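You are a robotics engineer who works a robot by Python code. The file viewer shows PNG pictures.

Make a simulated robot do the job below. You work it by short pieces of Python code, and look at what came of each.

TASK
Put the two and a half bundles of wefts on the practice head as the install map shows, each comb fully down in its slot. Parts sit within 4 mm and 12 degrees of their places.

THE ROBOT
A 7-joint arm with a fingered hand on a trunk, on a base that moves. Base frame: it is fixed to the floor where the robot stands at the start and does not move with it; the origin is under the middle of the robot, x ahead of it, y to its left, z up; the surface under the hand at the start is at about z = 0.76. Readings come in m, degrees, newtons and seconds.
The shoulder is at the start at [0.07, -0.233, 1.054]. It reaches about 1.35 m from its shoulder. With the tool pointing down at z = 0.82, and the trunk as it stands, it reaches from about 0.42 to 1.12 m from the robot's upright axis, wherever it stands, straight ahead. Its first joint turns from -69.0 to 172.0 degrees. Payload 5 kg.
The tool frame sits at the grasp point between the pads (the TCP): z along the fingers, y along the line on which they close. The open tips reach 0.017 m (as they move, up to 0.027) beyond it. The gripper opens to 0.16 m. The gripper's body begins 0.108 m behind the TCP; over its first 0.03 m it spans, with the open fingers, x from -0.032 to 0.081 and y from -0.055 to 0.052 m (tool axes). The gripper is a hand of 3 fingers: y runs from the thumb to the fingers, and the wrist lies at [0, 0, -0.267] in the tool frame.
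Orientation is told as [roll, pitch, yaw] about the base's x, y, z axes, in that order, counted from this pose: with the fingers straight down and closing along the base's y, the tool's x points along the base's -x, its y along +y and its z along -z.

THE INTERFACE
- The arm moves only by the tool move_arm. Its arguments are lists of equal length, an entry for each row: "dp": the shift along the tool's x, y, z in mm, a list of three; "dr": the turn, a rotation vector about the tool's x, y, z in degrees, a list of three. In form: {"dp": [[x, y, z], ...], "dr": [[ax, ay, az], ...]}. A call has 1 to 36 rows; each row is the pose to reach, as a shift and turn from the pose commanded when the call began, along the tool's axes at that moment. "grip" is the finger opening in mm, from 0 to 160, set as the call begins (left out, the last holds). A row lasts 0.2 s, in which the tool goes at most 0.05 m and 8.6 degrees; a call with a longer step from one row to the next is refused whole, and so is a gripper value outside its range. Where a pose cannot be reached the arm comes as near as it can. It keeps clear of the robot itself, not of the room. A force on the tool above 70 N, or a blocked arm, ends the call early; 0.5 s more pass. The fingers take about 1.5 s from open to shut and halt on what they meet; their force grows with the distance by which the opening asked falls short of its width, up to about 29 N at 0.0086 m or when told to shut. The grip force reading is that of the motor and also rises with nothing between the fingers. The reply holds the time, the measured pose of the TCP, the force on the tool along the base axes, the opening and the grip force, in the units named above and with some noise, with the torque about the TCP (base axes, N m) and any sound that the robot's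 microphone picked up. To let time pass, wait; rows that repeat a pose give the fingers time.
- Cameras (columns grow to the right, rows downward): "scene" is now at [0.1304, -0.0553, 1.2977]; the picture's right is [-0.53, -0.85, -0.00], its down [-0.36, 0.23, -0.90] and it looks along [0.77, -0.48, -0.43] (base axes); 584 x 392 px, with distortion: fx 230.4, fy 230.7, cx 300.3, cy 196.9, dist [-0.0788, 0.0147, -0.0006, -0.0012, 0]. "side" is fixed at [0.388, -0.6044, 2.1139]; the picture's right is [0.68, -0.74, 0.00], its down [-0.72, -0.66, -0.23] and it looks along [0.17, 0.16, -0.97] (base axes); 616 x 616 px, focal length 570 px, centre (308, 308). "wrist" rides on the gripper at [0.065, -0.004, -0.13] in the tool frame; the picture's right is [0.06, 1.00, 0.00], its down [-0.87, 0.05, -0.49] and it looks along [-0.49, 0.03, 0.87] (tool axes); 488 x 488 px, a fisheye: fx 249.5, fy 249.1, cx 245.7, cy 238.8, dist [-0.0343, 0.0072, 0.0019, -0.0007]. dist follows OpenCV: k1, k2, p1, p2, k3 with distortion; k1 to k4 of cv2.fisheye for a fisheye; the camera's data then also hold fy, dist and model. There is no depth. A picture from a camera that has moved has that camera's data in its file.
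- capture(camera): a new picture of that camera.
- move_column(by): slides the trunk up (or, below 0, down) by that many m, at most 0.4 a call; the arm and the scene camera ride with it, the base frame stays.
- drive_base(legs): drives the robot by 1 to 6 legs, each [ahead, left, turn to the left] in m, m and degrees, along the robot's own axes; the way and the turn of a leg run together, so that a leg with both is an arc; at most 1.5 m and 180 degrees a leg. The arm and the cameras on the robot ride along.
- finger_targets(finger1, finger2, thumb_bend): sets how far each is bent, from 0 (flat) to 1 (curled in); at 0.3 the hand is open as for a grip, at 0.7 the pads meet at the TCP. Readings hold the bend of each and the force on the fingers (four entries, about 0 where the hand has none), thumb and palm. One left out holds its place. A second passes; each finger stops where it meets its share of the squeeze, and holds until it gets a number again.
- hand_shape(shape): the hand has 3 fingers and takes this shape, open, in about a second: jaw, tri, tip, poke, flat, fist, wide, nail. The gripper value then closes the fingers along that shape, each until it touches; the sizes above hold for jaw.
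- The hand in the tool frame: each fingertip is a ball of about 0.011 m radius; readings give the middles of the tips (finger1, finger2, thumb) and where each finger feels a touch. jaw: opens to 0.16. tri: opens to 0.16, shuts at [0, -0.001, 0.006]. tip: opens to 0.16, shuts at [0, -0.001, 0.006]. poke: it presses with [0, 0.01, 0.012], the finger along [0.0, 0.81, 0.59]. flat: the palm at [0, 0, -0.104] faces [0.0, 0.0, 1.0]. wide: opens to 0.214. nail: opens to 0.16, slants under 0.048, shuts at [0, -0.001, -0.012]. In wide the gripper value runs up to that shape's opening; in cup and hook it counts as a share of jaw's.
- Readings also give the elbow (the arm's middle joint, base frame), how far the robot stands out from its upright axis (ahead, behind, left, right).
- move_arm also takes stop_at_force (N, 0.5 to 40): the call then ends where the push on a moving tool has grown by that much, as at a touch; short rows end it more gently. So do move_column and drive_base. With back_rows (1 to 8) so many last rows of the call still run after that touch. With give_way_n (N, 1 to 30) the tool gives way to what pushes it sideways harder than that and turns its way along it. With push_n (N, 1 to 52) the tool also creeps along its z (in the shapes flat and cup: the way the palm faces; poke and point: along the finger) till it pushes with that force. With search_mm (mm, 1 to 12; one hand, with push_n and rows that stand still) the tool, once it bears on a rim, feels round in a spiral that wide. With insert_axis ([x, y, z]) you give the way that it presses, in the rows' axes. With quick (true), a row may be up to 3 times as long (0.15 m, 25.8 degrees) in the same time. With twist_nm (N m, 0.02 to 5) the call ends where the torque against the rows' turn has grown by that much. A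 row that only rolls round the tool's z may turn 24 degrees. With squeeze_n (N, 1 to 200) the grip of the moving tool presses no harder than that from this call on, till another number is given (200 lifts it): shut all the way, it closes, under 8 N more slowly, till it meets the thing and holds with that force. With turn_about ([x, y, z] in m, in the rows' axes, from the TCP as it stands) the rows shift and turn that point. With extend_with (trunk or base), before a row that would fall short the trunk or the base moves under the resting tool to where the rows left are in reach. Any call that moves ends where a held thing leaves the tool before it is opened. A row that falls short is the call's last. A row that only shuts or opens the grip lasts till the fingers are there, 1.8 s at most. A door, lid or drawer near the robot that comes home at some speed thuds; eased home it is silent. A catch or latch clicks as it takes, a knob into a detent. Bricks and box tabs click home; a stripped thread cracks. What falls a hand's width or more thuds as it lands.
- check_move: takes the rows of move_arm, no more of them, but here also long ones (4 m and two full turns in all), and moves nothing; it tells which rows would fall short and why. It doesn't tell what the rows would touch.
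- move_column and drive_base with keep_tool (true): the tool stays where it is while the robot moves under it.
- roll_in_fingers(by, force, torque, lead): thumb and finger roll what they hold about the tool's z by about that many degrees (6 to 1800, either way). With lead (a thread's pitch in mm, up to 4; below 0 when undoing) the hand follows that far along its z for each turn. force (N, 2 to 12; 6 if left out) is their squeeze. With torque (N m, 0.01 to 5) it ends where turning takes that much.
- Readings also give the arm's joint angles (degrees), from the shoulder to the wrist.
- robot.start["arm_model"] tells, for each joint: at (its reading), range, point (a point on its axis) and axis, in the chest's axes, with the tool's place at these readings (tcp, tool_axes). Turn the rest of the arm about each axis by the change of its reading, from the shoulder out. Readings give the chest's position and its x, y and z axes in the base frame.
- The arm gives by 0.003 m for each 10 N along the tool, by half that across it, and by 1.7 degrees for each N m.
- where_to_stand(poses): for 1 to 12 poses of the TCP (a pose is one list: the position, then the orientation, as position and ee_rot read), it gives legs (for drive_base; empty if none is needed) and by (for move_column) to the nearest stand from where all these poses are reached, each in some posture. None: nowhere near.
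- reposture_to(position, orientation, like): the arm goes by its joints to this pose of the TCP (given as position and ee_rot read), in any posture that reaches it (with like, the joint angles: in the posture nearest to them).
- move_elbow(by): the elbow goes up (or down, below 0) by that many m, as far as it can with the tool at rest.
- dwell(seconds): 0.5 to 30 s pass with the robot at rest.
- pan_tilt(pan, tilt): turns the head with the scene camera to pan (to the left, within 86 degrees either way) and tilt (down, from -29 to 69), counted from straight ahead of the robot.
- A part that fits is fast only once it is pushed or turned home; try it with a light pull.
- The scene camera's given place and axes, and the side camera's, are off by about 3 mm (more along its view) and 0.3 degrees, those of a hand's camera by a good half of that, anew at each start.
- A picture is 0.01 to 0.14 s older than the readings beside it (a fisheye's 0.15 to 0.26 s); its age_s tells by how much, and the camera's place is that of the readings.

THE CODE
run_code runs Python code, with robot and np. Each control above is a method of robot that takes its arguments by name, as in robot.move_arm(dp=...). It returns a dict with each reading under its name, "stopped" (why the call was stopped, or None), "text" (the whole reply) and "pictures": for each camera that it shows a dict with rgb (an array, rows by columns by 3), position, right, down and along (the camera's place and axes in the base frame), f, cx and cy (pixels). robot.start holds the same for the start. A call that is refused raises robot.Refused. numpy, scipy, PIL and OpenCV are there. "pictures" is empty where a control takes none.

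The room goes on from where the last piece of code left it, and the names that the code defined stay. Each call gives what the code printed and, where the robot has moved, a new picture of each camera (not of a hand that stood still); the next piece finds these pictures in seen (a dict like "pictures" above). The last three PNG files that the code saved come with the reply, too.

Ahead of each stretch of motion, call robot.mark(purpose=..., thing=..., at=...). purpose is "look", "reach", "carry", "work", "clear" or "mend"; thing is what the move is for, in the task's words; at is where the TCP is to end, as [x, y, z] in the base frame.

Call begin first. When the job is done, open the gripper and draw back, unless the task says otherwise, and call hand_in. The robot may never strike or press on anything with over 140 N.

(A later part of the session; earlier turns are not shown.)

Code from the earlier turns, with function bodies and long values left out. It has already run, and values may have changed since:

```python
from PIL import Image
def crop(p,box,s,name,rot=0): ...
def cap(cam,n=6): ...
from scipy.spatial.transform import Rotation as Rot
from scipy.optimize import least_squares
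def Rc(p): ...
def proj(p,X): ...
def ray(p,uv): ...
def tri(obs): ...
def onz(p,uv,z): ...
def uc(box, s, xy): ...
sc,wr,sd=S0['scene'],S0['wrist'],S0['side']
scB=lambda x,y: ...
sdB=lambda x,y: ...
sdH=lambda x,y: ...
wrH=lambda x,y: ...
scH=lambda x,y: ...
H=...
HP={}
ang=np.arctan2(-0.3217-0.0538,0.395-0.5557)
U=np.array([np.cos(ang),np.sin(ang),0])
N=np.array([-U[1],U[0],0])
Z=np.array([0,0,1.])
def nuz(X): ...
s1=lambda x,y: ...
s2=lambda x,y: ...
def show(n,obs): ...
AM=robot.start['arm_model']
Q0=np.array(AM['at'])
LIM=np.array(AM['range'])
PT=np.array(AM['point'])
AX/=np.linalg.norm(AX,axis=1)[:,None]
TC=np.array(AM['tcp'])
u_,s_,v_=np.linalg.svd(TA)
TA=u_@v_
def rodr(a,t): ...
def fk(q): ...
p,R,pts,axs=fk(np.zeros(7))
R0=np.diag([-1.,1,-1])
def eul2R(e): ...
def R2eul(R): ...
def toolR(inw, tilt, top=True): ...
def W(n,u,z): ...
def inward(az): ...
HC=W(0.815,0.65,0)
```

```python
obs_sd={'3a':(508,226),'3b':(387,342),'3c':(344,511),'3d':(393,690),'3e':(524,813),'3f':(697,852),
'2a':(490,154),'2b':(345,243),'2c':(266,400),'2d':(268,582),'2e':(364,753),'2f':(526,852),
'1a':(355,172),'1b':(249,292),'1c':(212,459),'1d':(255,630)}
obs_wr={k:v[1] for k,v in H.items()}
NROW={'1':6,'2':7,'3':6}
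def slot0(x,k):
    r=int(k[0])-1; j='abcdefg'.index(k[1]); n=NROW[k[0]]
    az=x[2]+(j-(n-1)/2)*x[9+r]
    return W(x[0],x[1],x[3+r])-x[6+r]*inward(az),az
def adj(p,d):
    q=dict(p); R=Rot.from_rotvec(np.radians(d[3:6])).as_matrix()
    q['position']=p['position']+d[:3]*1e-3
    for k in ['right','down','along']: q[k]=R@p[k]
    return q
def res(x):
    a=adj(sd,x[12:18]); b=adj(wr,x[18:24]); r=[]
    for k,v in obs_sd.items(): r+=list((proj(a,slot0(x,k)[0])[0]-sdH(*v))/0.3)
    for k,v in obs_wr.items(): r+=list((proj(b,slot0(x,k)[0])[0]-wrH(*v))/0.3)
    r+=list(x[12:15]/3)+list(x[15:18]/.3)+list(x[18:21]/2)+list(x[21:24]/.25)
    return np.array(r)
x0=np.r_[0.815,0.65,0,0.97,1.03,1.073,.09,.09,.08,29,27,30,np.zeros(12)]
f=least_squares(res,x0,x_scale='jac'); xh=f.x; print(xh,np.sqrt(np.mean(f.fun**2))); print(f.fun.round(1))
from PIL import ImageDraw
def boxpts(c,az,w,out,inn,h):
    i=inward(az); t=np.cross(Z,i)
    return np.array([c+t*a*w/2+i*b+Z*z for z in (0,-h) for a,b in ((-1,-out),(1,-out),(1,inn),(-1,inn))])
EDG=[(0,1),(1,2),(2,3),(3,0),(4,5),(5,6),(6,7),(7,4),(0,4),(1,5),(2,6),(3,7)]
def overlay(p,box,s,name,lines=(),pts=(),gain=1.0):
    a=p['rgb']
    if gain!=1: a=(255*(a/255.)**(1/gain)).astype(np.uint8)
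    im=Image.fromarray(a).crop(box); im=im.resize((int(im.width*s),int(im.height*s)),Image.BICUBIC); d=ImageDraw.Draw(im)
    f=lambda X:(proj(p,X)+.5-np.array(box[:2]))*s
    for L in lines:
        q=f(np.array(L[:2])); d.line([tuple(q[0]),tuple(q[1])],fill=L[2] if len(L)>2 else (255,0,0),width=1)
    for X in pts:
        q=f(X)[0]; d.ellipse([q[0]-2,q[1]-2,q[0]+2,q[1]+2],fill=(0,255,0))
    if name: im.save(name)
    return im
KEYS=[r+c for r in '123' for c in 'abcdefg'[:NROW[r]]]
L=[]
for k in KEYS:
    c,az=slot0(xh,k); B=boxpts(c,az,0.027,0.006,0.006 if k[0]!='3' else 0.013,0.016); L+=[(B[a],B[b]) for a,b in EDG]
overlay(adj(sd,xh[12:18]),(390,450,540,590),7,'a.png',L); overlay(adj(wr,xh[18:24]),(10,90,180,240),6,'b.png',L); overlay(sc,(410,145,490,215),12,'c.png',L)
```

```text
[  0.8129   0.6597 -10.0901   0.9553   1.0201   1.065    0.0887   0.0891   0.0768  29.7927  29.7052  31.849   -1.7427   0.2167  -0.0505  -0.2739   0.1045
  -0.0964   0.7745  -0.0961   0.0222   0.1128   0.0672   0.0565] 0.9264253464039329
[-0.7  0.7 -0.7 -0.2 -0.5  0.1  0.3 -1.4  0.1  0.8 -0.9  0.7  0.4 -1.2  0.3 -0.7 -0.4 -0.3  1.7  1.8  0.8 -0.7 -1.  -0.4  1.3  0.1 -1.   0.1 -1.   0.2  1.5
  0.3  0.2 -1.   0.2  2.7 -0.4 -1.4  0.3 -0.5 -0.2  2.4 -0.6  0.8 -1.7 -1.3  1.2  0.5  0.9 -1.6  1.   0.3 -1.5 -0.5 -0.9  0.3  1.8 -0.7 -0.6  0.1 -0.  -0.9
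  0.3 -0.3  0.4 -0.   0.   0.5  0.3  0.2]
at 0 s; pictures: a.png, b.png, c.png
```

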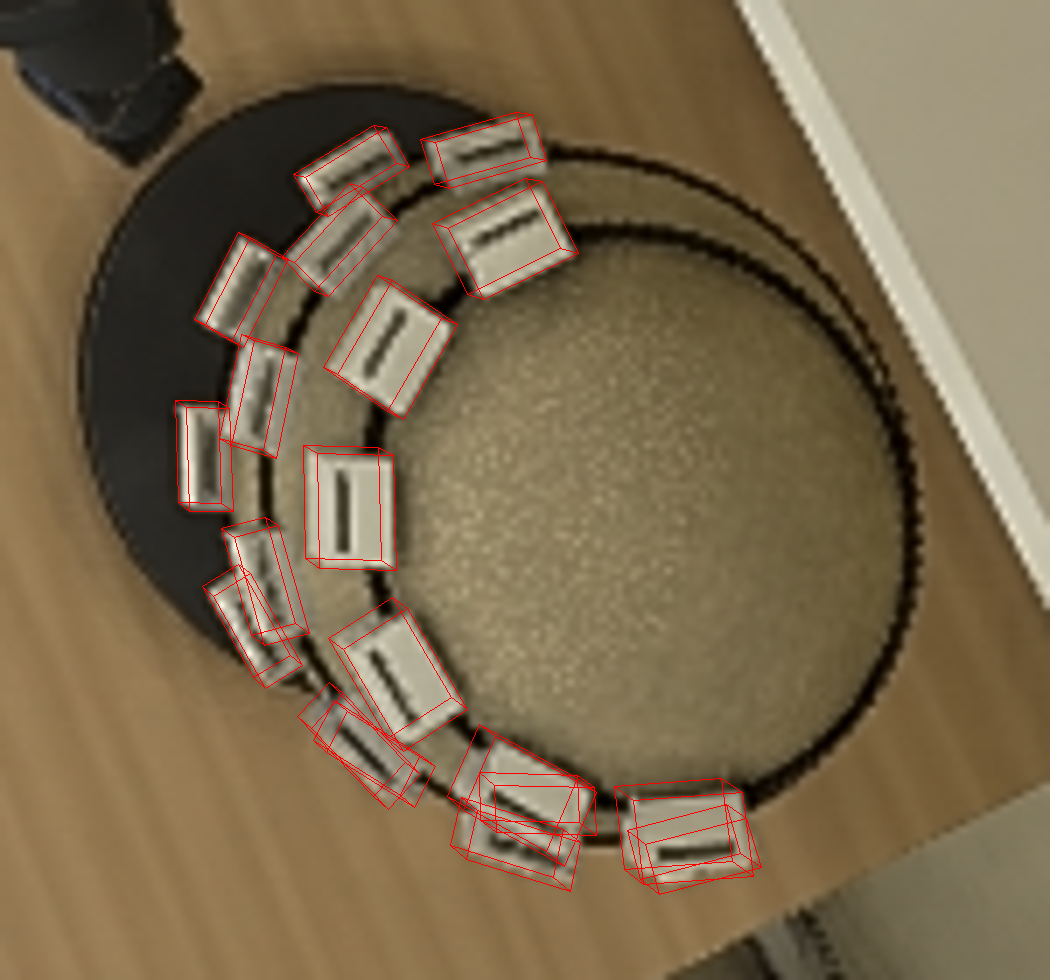

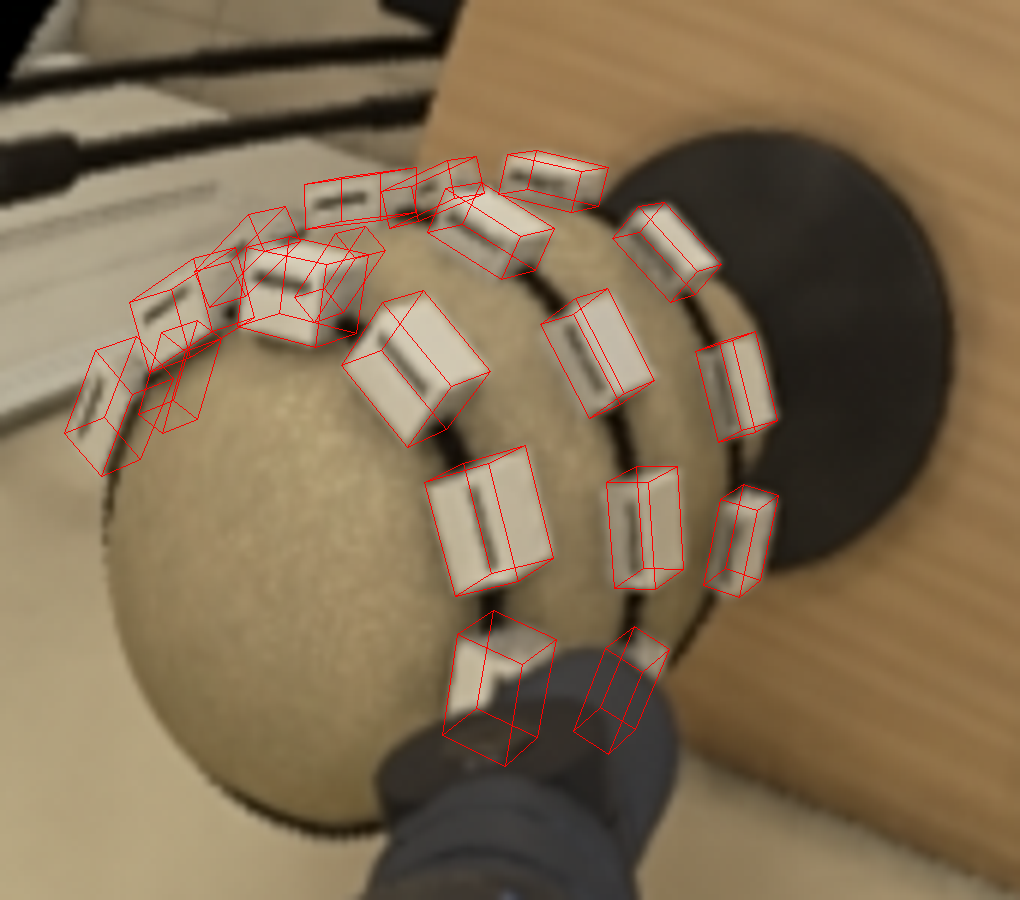

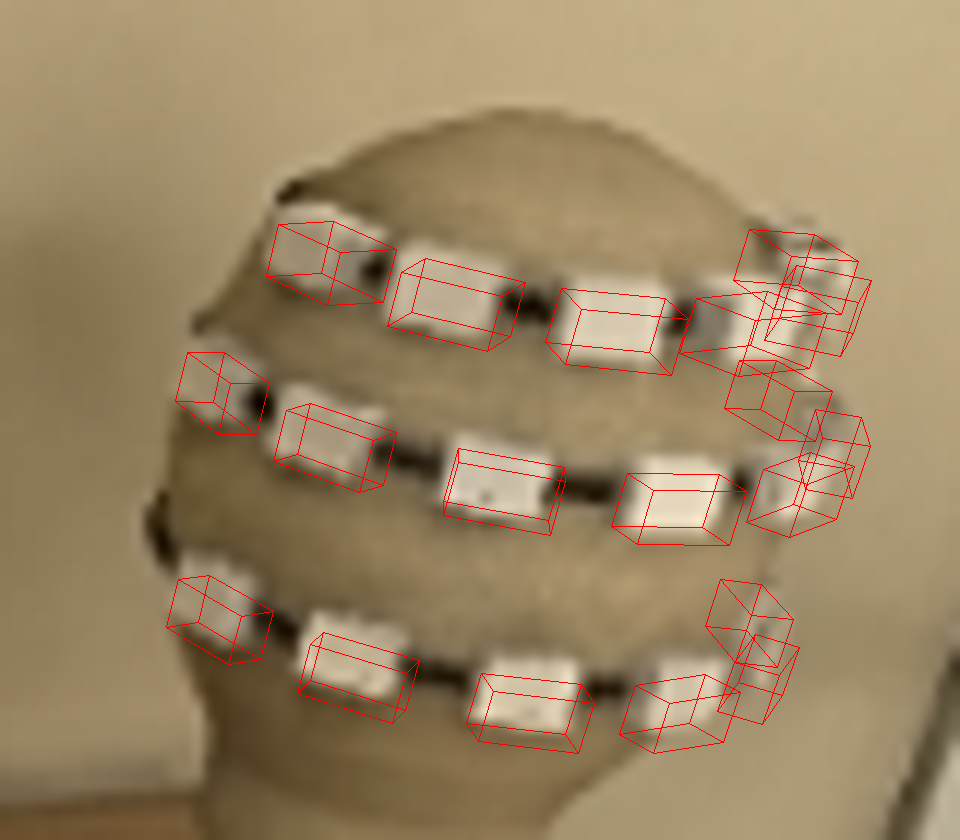

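```python
import time
MID=LIM.mean(1); HALF=(LIM[:,1]-LIM[:,0])/2
def ik(pt,Rt,q,it=40,w=1.0,qref=None):
    q=np.array(q,float)
    for k in range(it):
        p,R,pts,axs=fk(q)
        e=np.r_[pt-p,0.3*Rot.from_matrix(Rt@R.T).as_rotvec()]
        J=np.vstack([np.cross(axs,p-pts).T,0.3*axs.T])
        Ji=J.T@np.linalg.inv(J@J.T+1e-5*np.eye(6))
        s=(q-MID)/HALF
        g=-(s**5)/HALF*100*w*0.6
        if qref is not None: g=g-np.radians(q-qref)*0.05
        dq=Ji@e+(np.eye(7)-Ji@J)@g*(k<it-4)
        m=np.abs(dq).max()
        if m>0.35: dq*=0.35/m
        q=np.clip(q+np.degrees(dq),LIM[:,0],LIM[:,1])
    p,R,pts,axs=fk(q)
    err=np.linalg.norm(np.r_[pt-p,0.3*Rot.from_matrix(Rt@R.T).as_rotvec()])
    return q,err,pts
def keyposes(tilt,top):
    L=[]
    for n,u,z in [(0.597,-0.269,1.044),(0.49,-0.268,0.99),(0.49,0.14,0.99)]:
        L.append((W(n,u,z),toolR(N,tilt,top)))
    L.append((W(0.6,0.3,1.26),toolR(N,tilt,top)))
    for k in ['2a','1a','2d','1f','2g']:
        c,az=slot0(xh,k); L.append((c+Z*0.01,toolR(inward(az),tilt,top)))
    return L
def evalstand(n,u,hd,zc,tilt,top,verbose=False):
    Rb=Rot.from_euler('z',hd,degrees=True).as_matrix(); o=W(n,u,zc)
    q=np.array([20,20,0,70,0,0,90 if top else -90.]); worst=1e9
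    for p,R in keyposes(tilt,top):
        q,err,pts=ik(Rb.T@(p-o),Rb.T@R,q,it=22)
        m=np.minimum(q-LIM[:,0],LIM[:,1]-q).min()
        if err>2e-3: m=-err*1000
        worst=min(worst,m)
        if verbose: print(q.round(0),round(err,4),round(m),'elbow',nuz(Rb@pts[3]+o).round(2),'j5',nuz(Rb@pts[4]+o).round(2), 'elbow in chest',pts[3].round(2))
    return worst
t=time.time()
for top in (True,False):
    print(evalstand(0.0,0.25,-10,1.4,45,top,True))
print(time.time()-t)
```

```text
[ 13. -23. -42.  90.  84. -27.  28.] 0.3285 -329 elbow [0.2  0.19 0.91] j5 [ 0.42 -0.15  1.06] elbow in chest [ 0.21  0.01 -0.49]
[ -4. -23. -53.  94.  84. -21.  37.] 0.2809 -281 elbow [0.05 0.22 0.89] j5 [ 0.24 -0.15  1.  ] elbow in chest [ 0.06  0.02 -0.51]
[-19. -23. -43. 142.  84. -29.   6.] 0.0835 -83 elbow [-0.07  0.25  0.91] j5 [0.23 0.12 1.19] elbow in chest [-0.07  0.01 -0.49]
[ 39. -23. -36. 144.  84.  20. -44.] 0.4822 -482 elbow [0.4  0.15 1.03] j5 [0.34 0.13 1.45] elbow in chest [ 0.41  0.01 -0.37]
[ 75. -23.  79.  97.  66.  24.  50.] 0.1887 -189 elbow [0.58 0.16 1.27] j5 [0.83 0.5  1.31] elbow in chest [ 0.58 -0.04 -0.13]
[ 46. -23.  43. 100.  82.  -2.  46.] 0.1103 -110 elbow [0.46 0.18 1.06] j5 [0.79 0.39 1.23] elbow in chest [ 0.47 -0.03 -0.34]
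[ 113.   -4.  130.  134.   54.  -51. -100.] 0.0 10 elbow [0.63 0.33 1.6 ] j5 [0.55 0.62 1.31] elbow in chest [ 0.59 -0.22  0.2 ]
[ 117.   40.  139.   92.   70.   17. -169.] 0.0 3 elbow [0.58 0.73 1.57] j5 [0.64 0.96 1.21] elbow in chest [ 0.45 -0.6   0.17]
[ 122.   41.  141.   83.   71.   34. -169.] 0.0 3 elbow [0.56 0.75 1.6 ] j5 [0.7  0.98 1.27] elbow in chest [ 0.43 -0.62  0.2 ]
-482.16782124705236
[  14.  -23.  -42.   89.   84.  -27. -152.] 0.3254 -325 elbow [0.21 0.19 0.91] j5 [ 0.43 -0.15  1.06] elbow in chest [ 0.22  0.01 -0.49]
[  -4.  -23.  -53.   93.   84.  -21. -143.] 0.28 -280 elbow [0.05 0.22 0.89] j5 [ 0.24 -0.15  1.  ] elbow in chest [ 0.06  0.02 -0.51]
[ -19.  -23.  -43.  142.   84.  -29. -172.] 0.0742 -74 elbow [-0.07  0.25  0.91] j5 [0.23 0.12 1.19] elbow in chest [-0.07  0.01 -0.49]
[  86.  -23.   46.  144.   84.  -47. -172.] 0.6874 -687 elbow [0.59 0.15 1.39] j5 [0.46 0.49 1.6 ] elbow in chest [ 0.6  -0.03 -0.01]
[  73.  -23.   75.   96.   69.   22. -129.] 0.1808 -181 elbow [0.57 0.16 1.25] j5 [0.83 0.49 1.31] elbow in chest [ 0.58 -0.04 -0.15]
[  46.  -23.   42.  100.   83.   -3. -134.] 0.1016 -102 elbow [0.46 0.18 1.05] j5 [0.79 0.38 1.23] elbow in chest [ 0.47 -0.03 -0.35]
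[  -3.   17.   14.  136.   58.  -97. -129.] 0.0352 -35 elbow [0.17 0.62 0.87] j5 [0.48 0.54 1.14] elbow in chest [ 0.08 -0.4  -0.53]
[  68.    7.  104.   96.  -45. -115. -172.] 0.2329 -233 elbow [0.64 0.44 1.19] j5 [0.64 0.86 1.12] elbow in chest [ 0.58 -0.33 -0.21]
[  76.   14.  102.   89.  -46. -115. -172.] 0.3454 -345 elbow [0.66 0.5  1.27] j5 [0.68 0.92 1.2 ] elbow in chest [ 0.59 -0.4  -0.13]
-687.3696172615462
0.4803433418273926
at 0 s; pictures: none, as the robot has not moved
```

```python
KX=np.array([[[0,-a[2],a[1]],[a[2],0,-a[0]],[-a[1],a[0],0]] for a in AX]); KK=KX@KX
def fkb(Q):
    n=len(Q); R=np.tile(np.eye(3),(n,1,1)); t=np.zeros((n,3)); pts=np.zeros((n,7,3)); axs=np.zeros((n,7,3))
    A=np.radians(Q-Q0)
    for i in range(7):
        pts[:,i]=R@PT[i]+t; axs[:,i]=R@AX[i]
        Ri=np.eye(3)+np.sin(A[:,i])[:,None,None]*KX[i]+(1-np.cos(A[:,i]))[:,None,None]*KK[i]
        t=np.einsum('nij,nj->ni',R,PT[i]-Ri@PT[i])+t; R=R@Ri
    return R@TC+t,R@TA,pts,axs
def ikb(Pt,Rt,Q,it=25):
    Q=Q.copy()
    for k in range(it+1):
        p,R,pts,axs=fkb(Q)
        e=np.c_[Pt-p,0.3*Rot.from_matrix(Rt@R.transpose(0,2,1)).as_rotvec()]
        if k==it: break
        J=np.concatenate([np.cross(axs,p[:,None]-pts),0.3*axs],2).transpose(0,2,1)
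        dq=(J.transpose(0,2,1)@np.linalg.solve(J@J.transpose(0,2,1)+1e-4*np.eye(6),e[...,None]))[...,0]
        dq*=np.minimum(1,0.6/np.abs(dq).max(1))[:,None]
        Q=Q+np.degrees(dq); Q[:,6]=(Q[:,6]+180)%360-180
        Q[:,:6]=np.clip(Q[:,:6],LIM[:6,0]-25,LIM[:6,1]+25)
    return Q,np.linalg.norm(e,axis=1),pts
rng=np.random.default_rng(0)
SEED=LIM[:,0]+rng.random((150,7))*2*HALF
def swivel(pts):
    s=pts[:,1]; w=pts[:,5]-s; w/=np.linalg.norm(w,axis=1)[:,None]; e=pts[:,3]-s
    d=-Z-w*(w@-Z)[:,None]; d/=np.linalg.norm(d,axis=1)[:,None]; r=np.cross(d,w)
    return np.degrees(np.arctan2((e*r).sum(1),(e*d).sum(1)))
def families(n,u,hd,zc,poses,seed=SEED):
    Rb=Rot.from_euler('z',hd,degrees=True).as_matrix(); o=W(n,u,zc); m=len(seed)
    Pt=np.repeat([Rb.T@(p-o) for p,R in poses],m,0); Rt=np.repeat([Rb.T@R for p,R in poses],m,0)
    Q,e,pts=ikb(Pt,Rt,np.tile(seed,(len(poses),1)))
    mg=np.minimum(Q-LIM[:,0],LIM[:,1]-Q); sw=swivel(pts)
    return Q.reshape(-1,m,7),e.reshape(-1,m),mg.reshape(-1,m,7),sw.reshape(-1,m),(pts@Rb.T+o).reshape(-1,m,7,3)
def report(n,u,hd,zc,tilt,top):
    Q,e,mg,sw,pts=families(n,u,hd,zc,keyposes(tilt,top))
    for i in range(len(Q)):
        ok=(e[i]<1e-3)&(mg[i,:,:6].min(1)>0)
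        if not ok.any(): print(i,'none'); continue
        j=np.argmax(np.where(ok,mg[i,:,:6].min(1),-99))
        print(i,'sw',sw[i][ok].min().round(),sw[i][ok].max().round(),'best',sw[i,j].round(),Q[i,j].round(),'m',mg[i,j,:6].min().round(),'elb',nuz(pts[i,j,3]).round(2),'j5',nuz(pts[i,j,4]).round(2))
t=time.time()
print(nuz(np.array([-0.225,-0.225,0])),nuz(np.array([-0.225,-0.3,0])))
report(-0.118,0.295,0,1.354,45,False); print(); report(-0.089,0.364,15,1.054,45,False); print(time.time()-t)
```

```text
[-0.1183  0.2954  0.    ] [-0.0888  0.3643  0.    ]
0 sw 30.0 152.0 best 142.0 [ 109.  -18. -122.   77.  -78.  -14.  118.] m 5.0 elb [0.42 0.09 1.51] j5 [ 0.36 -0.28  1.31]
1 sw 44.0 48.0 best 46.0 [  51.   -6.  -69.   91.    0. -115.   -5.] m 0.0 elb [0.4  0.22 1.02] j5 [ 0.32 -0.18  1.15]
2 sw 167.0 167.0 best 167.0 [ 124.  -12. -144.  137.  -67.  -29.  163.] m 3.0 elb [0.41 0.16 1.64] j5 [0.25 0.1  1.25]
3 sw 127.0 138.0 best 131.0 [-35. 141.  51. 142. -79. -15. 117.] m 2.0 elb [0.42 0.67 1.72] j5 [0.36 0.29 1.53]
4 sw -142.0 -81.0 best -138.0 [ 111.  -11.  139.   86.   -1.   49. -163.] m 8.0 elb [0.49 0.2  1.53] j5 [0.79 0.35 1.28]
5 sw -140.0 -62.0 best -134.0 [ 108.  -16.  138.   95.    1.   31. -168.] m 7.0 elb [0.47 0.15 1.5 ] j5 [0.74 0.34 1.22]
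6 sw -170.0 162.0 best 98.0 [-29.  86.  25. 127. -66. -46.  58.] m 17.0 elb [0.27 0.99 1.32] j5 [0.53 0.65 1.31]
7 sw -178.0 174.0 best 115.0 [ 45.  96. -67.  89. -31.  34. -33.] m 51.0 elb [0.25 1.   1.39] j5 [0.64 0.92 1.23]
8 sw -175.0 176.0 best 121.0 [-16. 100.  -8.  79. -37.  52. -45.] m 47.0 elb [0.31 0.96 1.44] j5 [0.71 0.93 1.3 ]

0 sw 154.0 173.0 best 173.0 [ 139.  -15. -140.   79.  -66.   21.  118.] m 7.0 elb [0.29 0.14 1.44] j5 [ 0.32 -0.25  1.27]
1 sw 174.0 174.0 best 174.0 [ 141.  -20. -135.   87.  -67.   21.  129.] m 3.0 elb [0.24 0.12 1.44] j5 [ 0.22 -0.25  1.22]
2 sw 145.0 165.0 best 150.0 [ 150.   15. -124.  141.  -79.    6.  147.] m 3.0 elb [0.4  0.41 1.53] j5 [0.23 0.15 1.24]
3 sw 133.0 136.0 best 134.0 [  1. 145.  40. 127. -82.  19.  99.] m 2.0 elb [0.3  0.73 1.53] j5 [0.33 0.3  1.49]
4 sw -153.0 -92.0 best -138.0 [132.  -8. 128.  96.  -9.  60. 179.] m 15.0 elb [0.42 0.2  1.42] j5 [0.78 0.34 1.25]
5 sw -144.0 -76.0 best -144.0 [136.  -8. 136. 108. -14.  42. 171.] m 11.0 elb [0.39 0.2  1.44] j5 [0.72 0.33 1.2 ]
6 sw -166.0 134.0 best 114.0 [ 36. 128. -24. 135. -70. -11.  79.] m 9.0 elb [0.26 0.96 1.35] j5 [0.49 0.61 1.3 ]
7 sw -180.0 177.0 best 100.0 [ 67. 122. -63. 102. -53.  40. -24.] m 25.0 elb [0.22 1.04 1.18] j5 [0.63 0.92 1.22]
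8 sw 109.0 174.0 best 109.0 [ 45. 120. -47.  88. -59.  58. -41.] m 25.0 elb [0.28 1.   1.26] j5 [0.7  0.92 1.29]
1.0428545475006104
at 0 s; pictures: none, as the robot has not moved
```

```python
def gam(p,g=1.6): return (255*(p['rgb']/255.)**(1/g)).astype(np.uint8)
crop(gam(sd,1.3),(175,265,285,370),10,'a.png',rot=-66)
crop(gam(sc,1.3),(270,200,365,290),11,'b.png')
crop(gam(wr,1.8),(330,100,488,330),5,'c.png')
```

```text
at 0 s; pictures: a.png, b.png, c.png
```

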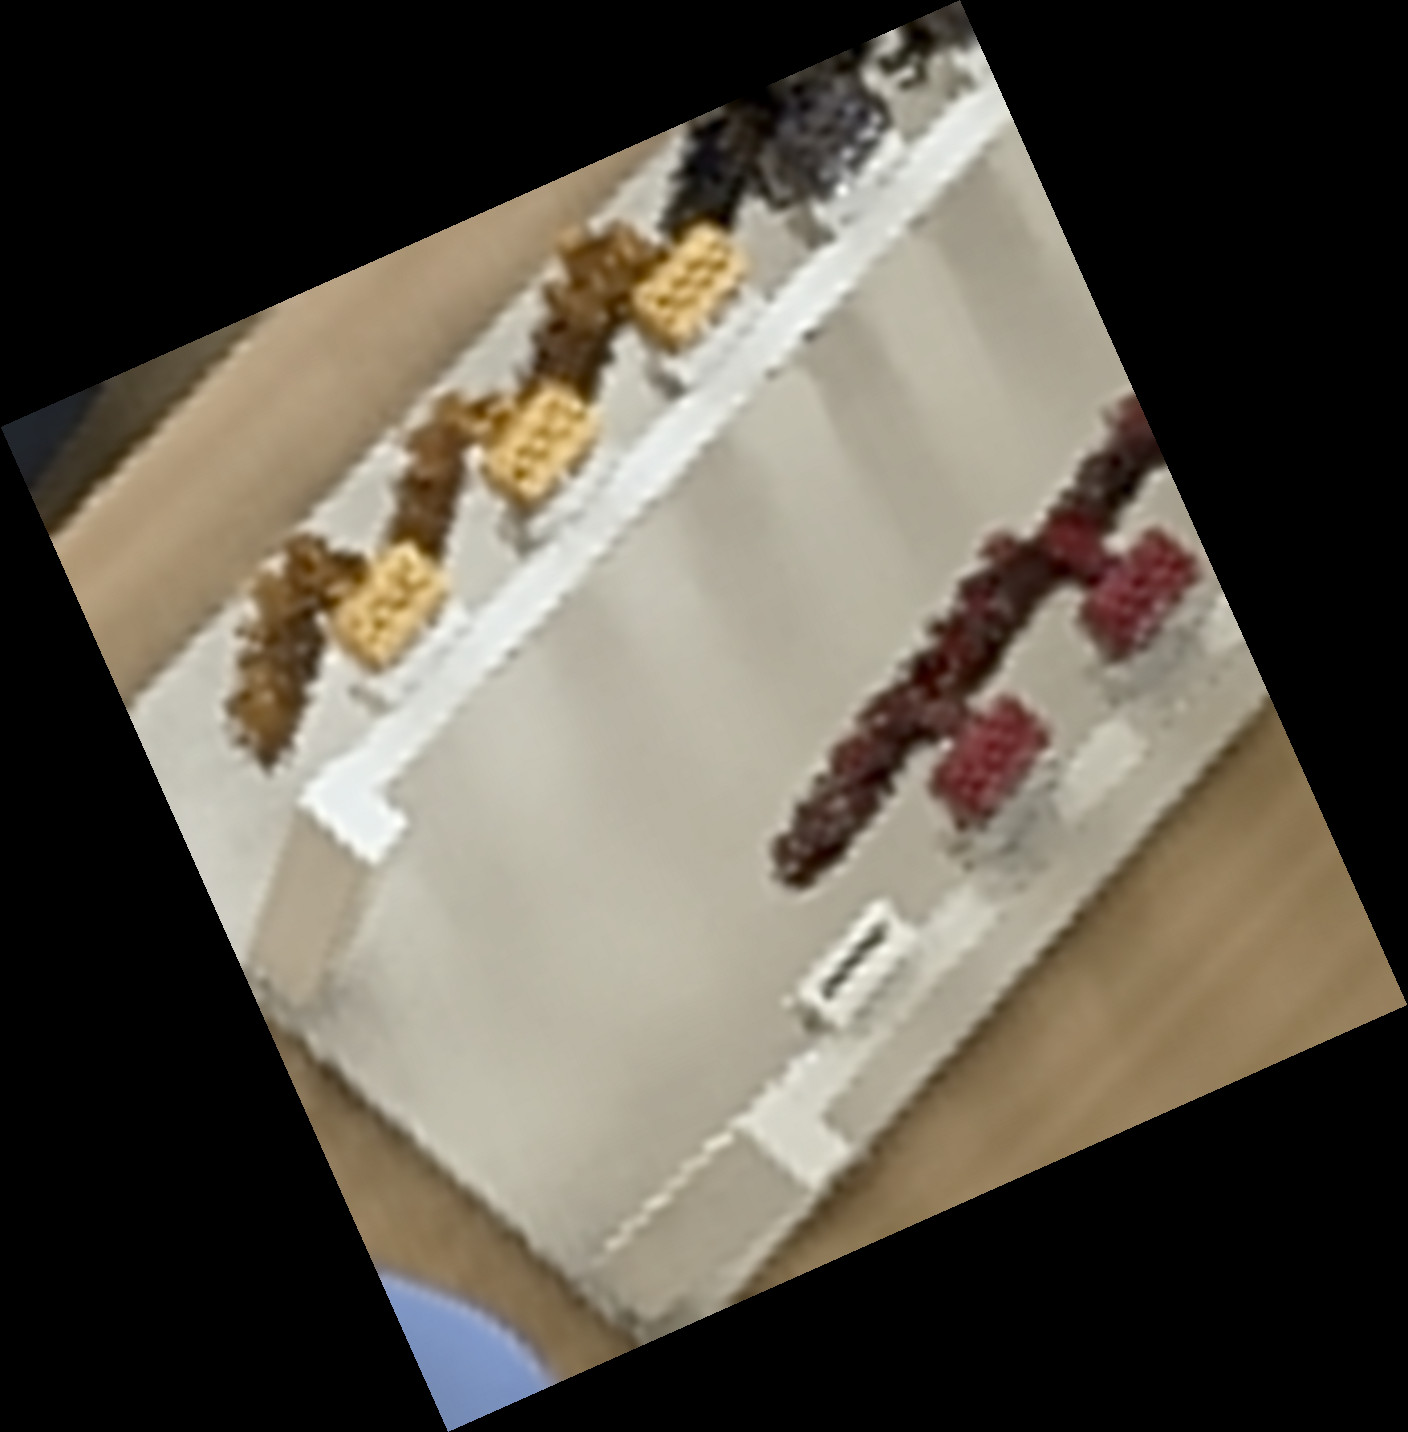

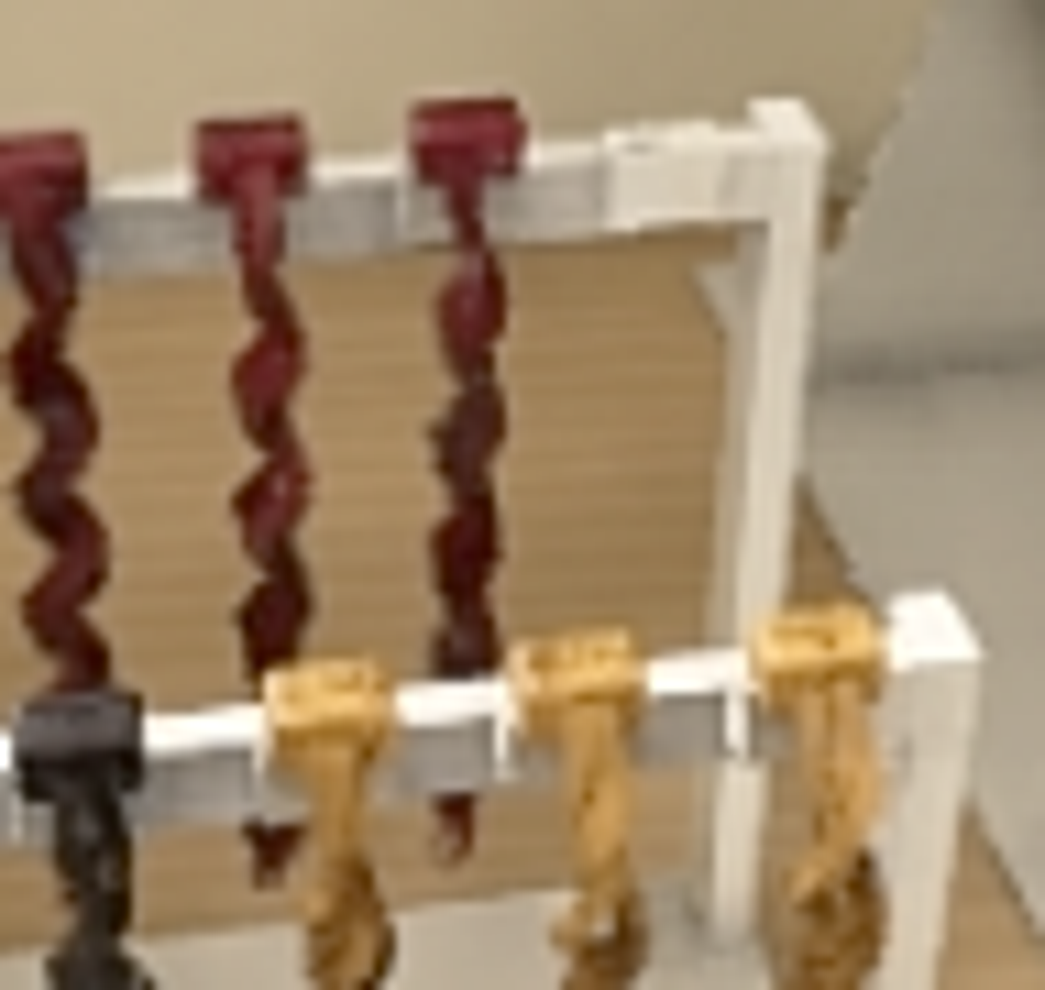

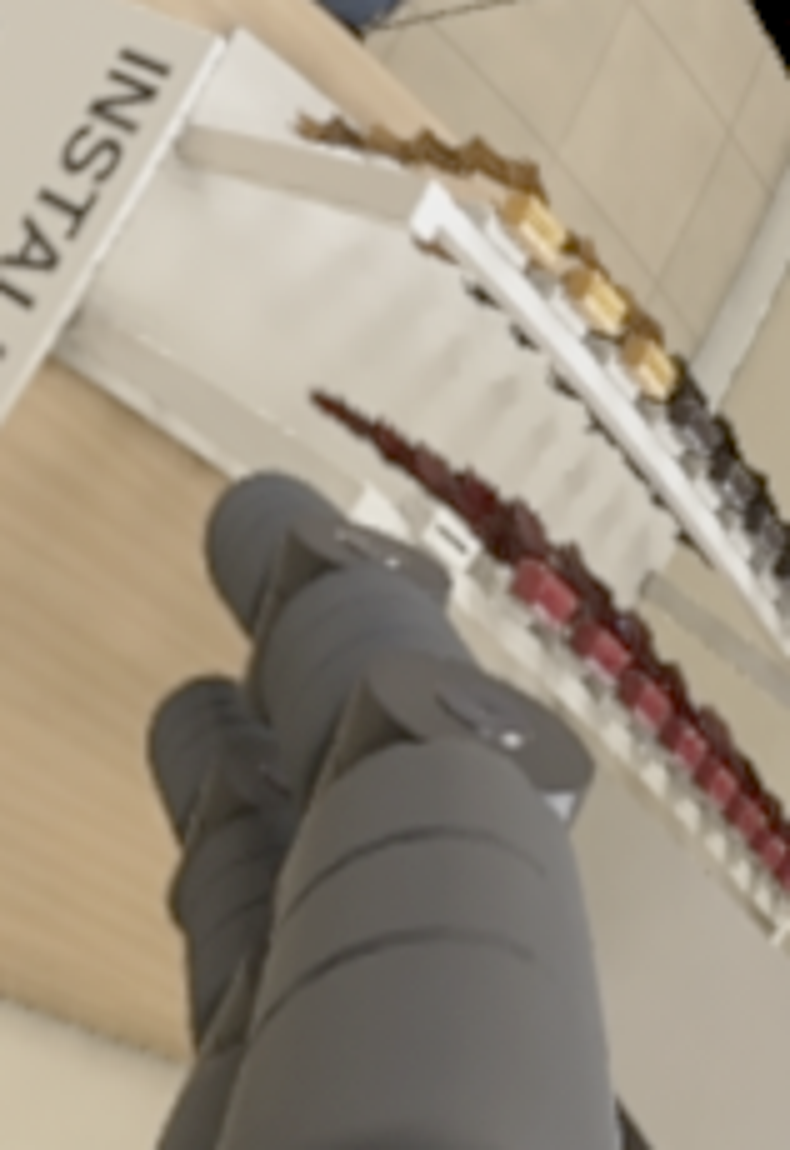

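```python
def keyposes(tilt,top):
    L=[]
    for n,u,z in [(0.597,-0.269,1.044),(0.49,-0.268,0.99),(0.49,0.14,0.99)]:
        L.append((W(n,u,z),toolR(N,tilt,top)))
    L.append((W(0.6,0.3,1.26),toolR(N,tilt,top)))
    for k in ['2a','1a','1b','2d','1f','2g']:
        c,az=slot0(xh,k); L.append((c+Z*0.01,toolR(inward(az),tilt,top)))
    return L
SEED2=np.c_[rng.uniform(-30,130,28),rng.uniform(0,85,28),rng.uniform(-110,60,28),rng.uniform(50,130,28),rng.uniform(-60,60,28),rng.uniform(-90,90,28),rng.uniform(-170,170,28)]
def score(n,u,hd,zc,tilt=55):
    Q,e,mg,sw,pts=families(n,u,hd,zc,keyposes(tilt,False),SEED2)
    m=np.where((e<1e-3)&(sw>-60)&(sw<175),mg[:,:,:6].min(2),-60)
    return m.max(1)
out=[]; t=time.time()
while time.time()-t<100:
    s=(rng.uniform(-0.3,0.12),rng.uniform(-0.25,0.45),rng.uniform(-70,50),rng.uniform(0.9,1.55))
    out.append((s,score(*s)))
print(len(out))
out.sort(key=lambda a:-a[1].min())
for s,m in out[:15]: print(np.round(s,2),m.round())
```

```text
658
[ -0.26   0.23 -10.99   1.43] [17. 17. 20. 16.  5.  6. 19. 41. 43. 22.]
[-0.24  0.25 -3.34  1.53] [23. 21. 20. 14.  2.  8. 22. 39. 47. 32.]
[ -0.01   0.05 -40.79   1.54] [ 8.  8. 14.  1. -0.  9. 30. 39. 34.  6.]
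[ -0.25   0.26 -15.52   1.3 ] [ 7.  8. 10. 11. -3. -3. 10. 35. 35. 23.]
[ -0.22   0.21 -24.15   1.25] [ 3.  4.  8. 17. 12. -4.  9. 32. 35. 17.]
[-0.23  0.26 37.19  1.42] [ 8.  2.  2. -3. -5.  2. 23. 29. 20. 19.]
[ -0.24   0.17 -17.4    1.25] [13.  6.  8. 15. -5. -3. 11. 38. 32. 17.]
[ -0.22   0.24 -23.34   1.24] [-0.  1.  6. 15. -0. -5.  7. 31. 41. 21.]
[ -0.24   0.19 -18.39   1.25] [10.  8.  8. 15. -6. -3. 10. 37. 32. 19.]
[-0.25  0.22 28.85  1.44] [12.  5.  6.  0. -6.  2. 27. 34. 12. 16.]
[  0.04   0.16 -45.84   1.53] [-7. -3. 16. -1. -4.  1. 18. 29. 43. 34.]
[-0.18  0.26 12.53  1.5 ] [14.  8.  9. -2. -7. -2. 16. 27. 46. 47.]
[  0.12   0.13 -58.14   1.45] [-6.  4.  5. -7. -3.  1. 15. 24. 39. 21.]
[-0.2   0.22 43.97  1.43] [ 4.  2. -3. -7.  1.  6. 37. 21. 12. 13.]
[-0.22  0.33 33.54  1.52] [15. 10. 11. -0. -8.  0. 25. 29. 16. 12.]
at 0 s; pictures: none, as the robot has not moved
```

```python
SH=np.array([0.0682,-0.228,0.002]); RZ=np.array([[0,1,0],[1,0,0],[0,0,-1.]])
LA=np.hypot(0.038,0.5615); LB=np.hypot(0.038,0.4242); A0=np.arctan2(0.038,0.5615); B0=np.arctan2(0.038,0.4242)
def nrm(v): return v/np.linalg.norm(v,axis=-1,keepdims=True)
def aik(P,R,sw):
    # P (n,3) chest frame, R (n,3,3), sw (n,) deg; swivel about shoulder->J5 point; 0 elbow down, + to the right
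    P6=P-0.267*R[:,:,2]; d=nrm(P6-SH); s=np.radians(sw)[:,None]
    for it in range(12):
        v=P6-0.094*d-SH; L=np.linalg.norm(v,axis=1); w=v/L[:,None]
        dn=nrm(-Z+w*w[:,2:3]); rt=np.cross(dn,w); e=dn*np.cos(s)+rt*np.sin(s)
        ca=np.clip((LA**2+L**2-LB**2)/(2*LA*L),-1,1); al=np.arccos(ca)
        cb=np.clip((LB**2+L**2-LA**2)/(2*LB*L),-1,1); be=np.arccos(cb)
        yv=np.cross(w,e)
        a1=(al+A0)[:,None]; zu=-(w*np.cos(a1)+e*np.sin(a1))
        a2=(be+B0)[:,None]; zf=-(w*np.cos(a2)-e*np.sin(a2))
        R3=np.stack([np.cross(yv,zu),yv,zu],2); R4=np.stack([np.cross(yv,zf),yv,zf],2)
        M=R4.transpose(0,2,1)@R@RZ.T
        j5=-np.arctan2(-M[:,1,2],M[:,2,2]); j5c=np.clip(j5,-1.57,1.57)
        d=-zf*np.cos(j5c)[:,None]-yv*np.sin(j5c)[:,None]
    j6=-np.arcsin(np.clip(M[:,0,2],-1,1)); j7=-np.arctan2(-M[:,0,1],M[:,0,0])
    j2=np.arcsin(np.clip(R3[:,1,2],-1,1)); j1=-np.arctan2(R3[:,0,2],R3[:,2,2]); j3=-np.arctan2(R3[:,1,0],R3[:,1,1])
    Q=np.degrees(np.c_[j1,j2,j3,al+be+A0+B0,j5,j6,j7]); Q[:,0]=(Q[:,0]+128)%360-128
    elb=SH+LA*(w*np.cos(al)[:,None]+e*np.sin(al)[:,None])
    return Q,L<LA+LB-0.005,elb,SH+v
q=np.array([50,40,-60,80,-30,-20,10.]); p,R,pts,_=fk(q)
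for s in [60,65,70,75]: print(aik(p[None],R[None],np.array([s]))[0].round(1))
SW=np.arange(-40,171,10.)
def margins(n,u,hd,zc,poses,SW=SW):
    Rb=Rot.from_euler('z',hd,degrees=True).as_matrix(); o=W(n,u,zc); m=len(SW)
    Pt=np.repeat([Rb.T@(p-o) for p,R in poses],m,0); Rt=np.repeat([Rb.T@R for p,R in poses],m,0)
    Q,ok,elb,p5=aik(Pt,Rt,np.tile(SW,len(poses)))
    mg=np.minimum(Q-LIM[:,0],LIM[:,1]-Q); mg[:,5]=85-np.abs(Q[:,5]); mg[:,3]=np.minimum(Q[:,3]-20,144-Q[:,3])
    mg[~ok]=-50
    return Q.reshape(-1,m,7),mg.reshape(-1,m,7),(elb@Rb.T+o).reshape(-1,m,3),(p5@Rb.T+o).reshape(-1,m,3)
def kp(keys,top=False,tilt=58,rack=((0.597,-0.269,1.044),(0.49,-0.268,0.99),(0.49,0.14,0.99))):
    L=[(W(*r),toolR(N,tilt,top)) for r in rack]+[(W(0.62,0.3,1.26),toolR(N,tilt,top))]
    for k in keys:
        c,az=slot0(xh,k); L.append((c+Z*0.01,toolR(inward(az),50 if k in('1a','2a') else tilt,top)))
    return L
from scipy.optimize import differential_evolution
def opt(poses,nmin=-0.15,j7=True):
    def f(s):
        mg=margins(*s,poses)[1]
        return -(mg if j7 else mg[:,:,:6]).min(2).max(1).min()
    r=differential_evolution(f,[(nmin,0.1),(-0.4,0.7),(-80,60),(0.8,1.55)],maxiter=25,popsize=12,seed=1,polish=False)
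    Q,mg,elb,p5=margins(*r.x,poses); m=mg.min(2); print('stand',r.x.round(2),'margin',round(-r.fun,1))
    for i in range(len(poses)):
        j=m[i].argmax(); okk=SW[m[i]>3]
        print('  ',Q[i,j].round(),round(m[i,j]),'sw',SW[j],(okk.min(),okk.max()) if len(okk) else None,nuz(elb[i,j]).round(2))
    return r.x
for keys in (['2a','1a','2d','1f','2g'],['2a','1a','2d'],['2b','1b','2d','1f','2g'],['2d','1f','2g']):
    print(keys); opt(kp(keys))
```

```text
[[ 43.2  36.4 -46.3  79.5 -35.3 -23.9   2. ]]
[[ 46.1  38.2 -52.2  79.8 -33.1 -22.1   5.5]]
[[ 49.2  39.8 -58.3  80.  -30.8 -20.5   8.9]]
[[ 52.6  41.1 -64.6  80.2 -28.4 -19.   12.4]]
['2a', '1a', '2d', '1f', '2g']
stand [ -0.02   0.07 -29.8    1.54] margin -1.9
   [   7.  -22.  -72.   92.   84.  -38. -120.] 0 sw 0.0 None [0.12 0.07 1.04]
   [ -11.  -20.  -71.   96.   76.  -24. -120.] 3 sw -20.0 None [-0.03  0.07  1.03]
   [ -11.   18.  -57.  132.   66.  -43. -113.] 12 sw 0.0 (np.float64(-40.0), np.float64(10.0)) [-0.08  0.44  1.  ]
   [ 125.   22. -146.  146.  -53.  -66.  105.] -2 sw 140.0 None [0.45 0.55 1.82]
   [  92.    9. -143.   61.  -86.   -2.  144.] -2 sw 140.0 None [0.57 0.44 1.53]
   [  35.  -20.   19.   72.   80.  -17. -111.] 3 sw -30.0 (np.float64(-30.0), np.float64(-30.0)) [0.38 0.17 1.12]
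   [  0.  17.  20. 110. -36. -49. -56.] 34 sw 20.0 (np.float64(-40.0), np.float64(130.0)) [0.04 0.48 1.01]
   [ 65.  54. -95.  45. -39.  63. -63.] 22 sw 110.0 (np.float64(100.0), np.float64(150.0)) [0.3  0.77 1.39]
   [  78.   46. -123.   33.  -20.   86.  -53.] -1 sw 130.0 None [0.38 0.73 1.43]
['2a', '1a', '2d']
stand [ -0.    -0.3  -31.75   1.55] margin 14.4
   [  -4.    6.  -52.  127.   65.  -50. -122.] 17 sw 0.0 (np.float64(-40.0), np.float64(20.0)) [ 0.01 -0.04  0.99]
   [ -14.   13.  -57.  130.   63.  -40. -116.] 14 sw -10.0 (np.float64(-40.0), np.float64(10.0)) [-0.1   0.01  1.01]
   [-17.  -8.  40. 130. -63. -40. -64.] 14 sw 10.0 (np.float64(-10.0), np.float64(150.0)) [-0.1  -0.14  1.01]
   [ -5.  52.  25. 128. -63. -31.  -5.] 16 sw 50.0 (np.float64(40.0), np.float64(90.0)) [-0.03  0.38  1.21]
   [  61.    3.   46.   35.   69.   -4. -104.] 15 sw -40.0 (np.float64(-40.0), np.float64(140.0)) [0.52 0.07 1.3 ]
   [ 64.  43. -79.  53. -60. -59.  74.] 24 sw 90.0 (np.float64(-40.0), np.float64(140.0)) [0.36 0.35 1.36]
   [ 44.  76. -74.  75.  -2.   0.  -3.] 55 sw 110.0 (np.float64(-40.0), np.float64(130.0)) [0.07 0.49 1.44]
['2b', '1b', '2d', '1f', '2g']
stand [-0.15  0.58 50.05  1.52] margin 2.3
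   [  51.  -14.   26.   52.   71.   -8. -109.] 9 sw -30.0 (np.float64(-40.0), np.float64(140.0)) [0.11 0.11 1.2 ]
   [ 45. -15.  11.  50.  79. -15. -99.] 5 sw -20.0 (np.float64(-30.0), np.float64(140.0)) [0.07 0.14 1.16]
   [   5.  -15.    8.  116.   81.  -25. -127.] 3 sw -20.0 (np.float64(-20.0), np.float64(-20.0)) [-0.02  0.46  0.98]
   [ 42. -18.  44. 141.  82. -36. 170.] 2 sw -40.0 None [0.05 0.17 1.14]
   [  40.    4.   71.   96.   78.   -2. -123.] 6 sw -40.0 (np.float64(-40.0), np.float64(-40.0)) [0.27 0.25 1.1 ]
   [  32.   -4.   74.  103.   65.  -13. -125.] 19 sw -40.0 (np.float64(-40.0), np.float64(-20.0)) [0.18 0.28 1.05]
   [-46.  18.  38. 127.  44. -66. -61.] 17 sw 70.0 (np.float64(-40.0), np.float64(170.0)) [0.18 0.98 1.14]
   [-48.  22.  78.  86. -66.  13. -65.] 18 sw 60.0 (np.float64(50.0), np.float64(80.0)) [0.21 1.   1.17]
   [-57.  33.  77.  77. -72.  28. -72.] 9 sw 70.0 (np.float64(60.0), np.float64(70.0)) [0.31 1.03 1.27]
['2d', '1f', '2g']
stand [-0.14  0.57 47.04  1.52] margin 2.1
   [  50.  -13.   14.   50.   75.  -16. -104.] 9 sw -20.0 (np.float64(-40.0), np.float64(140.0)) [0.13 0.12 1.19]
   [ 45. -17.   8.  50.  79. -15. -99.] 5 sw -20.0 (np.float64(-20.0), np.float64(140.0)) [0.08 0.14 1.16]
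   [   4.  -15.    4.  116.   81.  -25. -127.] 3 sw -20.0 None [-0.02  0.46  0.98]
   [ 41. -21.  41. 142.  82. -35. 169.] 2 sw -40.0 None [0.06 0.17 1.14]
   [-45.  20.  35. 128.  45. -66. -63.] 16 sw 70.0 (np.float64(-40.0), np.float64(160.0)) [0.18 0.98 1.13]
   [-47.  23.  76.  87. -66.  13. -65.] 18 sw 60.0 (np.float64(50.0), np.float64(80.0)) [0.21 1.   1.17]
   [-56.  35.  75.  78. -72.  28. -72.] 10 sw 70.0 (np.float64(60.0), np.float64(70.0)) [0.31 1.04 1.27]
at 0 s; pictures: none, as the robot has not moved
```

```python
def opt(poses,nmin=-0.15,j7=True,SW=SW,hd=(-80,60),show=True,zc=(0.8,1.55)):
    def f(s):
        mg=margins(*s,poses,SW)[1]
        m=(mg if j7 else mg[:,:,:6]).min(2).max(1)
        return -m.min()-0.1*m.mean()
    r=differential_evolution(f,[(nmin,0.1),(-0.5,0.8),hd,zc],maxiter=40,popsize=14,seed=1,polish=False,tol=1e-3)
    showstand(r.x,poses,SW,show); return r.x
def showstand(x,poses,SW=SW,show=True):
    Q,mg,elb,p5=margins(*x,poses,SW); m=mg.min(2); print('stand',np.round(x,2),'margin',m.max(1).round())
    for i in range(len(poses) if show else 0):
        j=m[i].argmax(); okk=SW[m[i]>3]
        print('  ',Q[i,j].round(),round(m[i,j]),'sw',SW[j],(int(okk.min()),int(okk.max()),len(okk)) if len(okk) else None,nuz(elb[i,j]).round(2))
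for keys in (['2a','1a','2d','1f','2g'],['2a','1a','2d'],['2b','1b','2d','1f','2g'],['2d','1f','2g']):
    print(keys); opt(kp(keys),nmin=-0.45,SW=np.arange(-20,151,10.))
```

```text
['2a', '1a', '2d', '1f', '2g']
stand [-0.25  0.24 15.6   1.55] margin [ 9.  5. 20.  1. -1.  5. 37. 22. -1.]
   [  29.  -12.  -22.   76.   75.  -38. -110.] 9 sw 0.0 (-10, 140, 6) [0.09 0.08 1.09]
   [  19.  -18.  -23.   81.   75.  -29. -110.] 5 sw -10.0 (-10, 0, 2) [-0.01  0.1   1.06]
   [ -10.    2.  -10.  123.   64.  -44. -113.] 20 sw 0.0 (-20, 20, 5) [-0.09  0.42  0.99]
   [ 129.   73. -146.  135.  -79.  -63.  101.] 1 sw 110.0 None [0.41 0.68 1.65]
   [  84.   41. -148.   36.  -85.   11.  134.] -1 sw 150.0 None [0.51 0.38 1.47]
   [  84.   49. -139.   55.  -79.  -10.  137.] 5 sw 140.0 (140, 140, 1) [0.5  0.45 1.48]
   [-25.  30.  42. 106. -14. -48. -40.] 37 sw 50.0 (-20, 100, 13) [0.   0.72 1.11]
   [-21.  77. -24.  45.  11.  63. -19.] 22 sw 130.0 (100, 150, 6) [0.28 0.81 1.41]
   [ 20.  76. -63.  26.   3.  86. -29.] -1 sw 130.0 None [0.34 0.75 1.4 ]
['2a', '1a', '2d']
stand [-0.14 -0.23  6.41  1.55] margin [17. 14. 14. 17. 14. 25. 40.]
   [  -7.    2.  -13.  127.   64.  -50. -122.] 17 sw 0.0 (-20, 20, 5) [ 0.   -0.04  0.99]
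   [ -20.    2.  -20.  130.   63.  -39. -115.] 14 sw -10.0 (-20, 10, 4) [-0.1   0.01  1.01]
   [-30.  -8.  56. 130. -38. -35. -59.] 14 sw 40.0 (0, 110, 12) [-0.22  0.03  1.06]
   [-41.  35.  74. 127. -63. -31.  -6.] 17 sw 50.0 (40, 70, 4) [-0.04  0.38  1.21]
   [  78.   63. -131.   34.  -70.  -10.  111.] 14 sw 140.0 (-20, 140, 11) [0.51 0.22 1.47]
   [ 14.  70. -23.  53. -59. -59.  74.] 25 sw 90.0 (-20, 140, 17) [0.36 0.35 1.36]
   [-25.  39.  70.  71. -44. -17. -52.] 40 sw 40.0 (-20, 90, 12) [0.08 0.34 1.17]
['2b', '1b', '2d', '1f', '2g']
stand [-0.25  0.27  8.    1.55] margin [12.  5. 17.  6.  5. 21. 35. 27.  5.]
   [  90.   -9. -134.   65.  -72.  -37.  115.] 12 sw 130.0 (0, 140, 14) [0.34 0.05 1.52]
   [  86.  -15. -136.   68.  -79.  -37.  129.] 5 sw 130.0 (0, 130, 2) [0.29 0.01 1.49]
   [  -6.   -6.  -14.  118.   60.  -41. -118.] 17 sw -10.0 (-20, 10, 4) [-0.13  0.38  0.99]
   [ 121.   54. -141.  131.  -75.  -58.  109.] 6 sw 120.0 (120, 120, 1) [0.42 0.64 1.71]
   [  38.    2.   33.   71.   79.  -18. -111.] 5 sw -20.0 (-20, -20, 1) [0.26 0.27 1.13]
   [  27.   -2.   36.   82.   62.  -25. -113.] 21 sw -20.0 (-20, 130, 6) [0.17 0.29 1.06]
   [-30.  63.  10. 106.  -1. -50.  -7.] 35 sw 90.0 (-20, 120, 15) [0.11 0.91 1.32]
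   [ 26.  78. -71.  49.  12.  58. -17.] 27 sw 130.0 (90, 150, 7) [0.27 0.85 1.42]
   [ 48.  72. -93.  32.   8.  80. -22.] 5 sw 130.0 (130, 130, 1) [0.33 0.8  1.41]
['2d', '1f', '2g']
stand [-0.36  0.44 12.41  1.5 ] margin [13. 15. 12. 12. 29. 32. 12.]
   [ 64.  -7. -68.  33.   9. -70. -11.] 13 sw 60.0 (50, 80, 4) [0.18 0.21 1.28]
   [ 70.  -8. -88.  36. -45. -70.  54.] 15 sw 80.0 (30, 120, 10) [0.18 0.18 1.32]
   [  15.   -5.  -17.  100.   72.  -44. -119.] 12 sw 0.0 (-20, 130, 5) [-0.06  0.43  0.97]
   [ 119.   45. -134.  113.  -72.  -47.  102.] 12 sw 120.0 (110, 120, 2) [0.35 0.67 1.68]
   [ 65.  80. -94. 100. -19. -56.  37.] 29 sw 110.0 (-20, 120, 15) [0.24 0.96 1.44]
   [ 44.  77. -80.  52.  -0.  49. -19.] 32 sw 120.0 (50, 150, 11) [0.24 0.95 1.39]
   [ 63.  69. -98.  32. -14.  73. -34.] 12 sw 120.0 (120, 130, 2) [0.29 0.88 1.39]
at 0 s; pictures: none, as the robot has not moved
```

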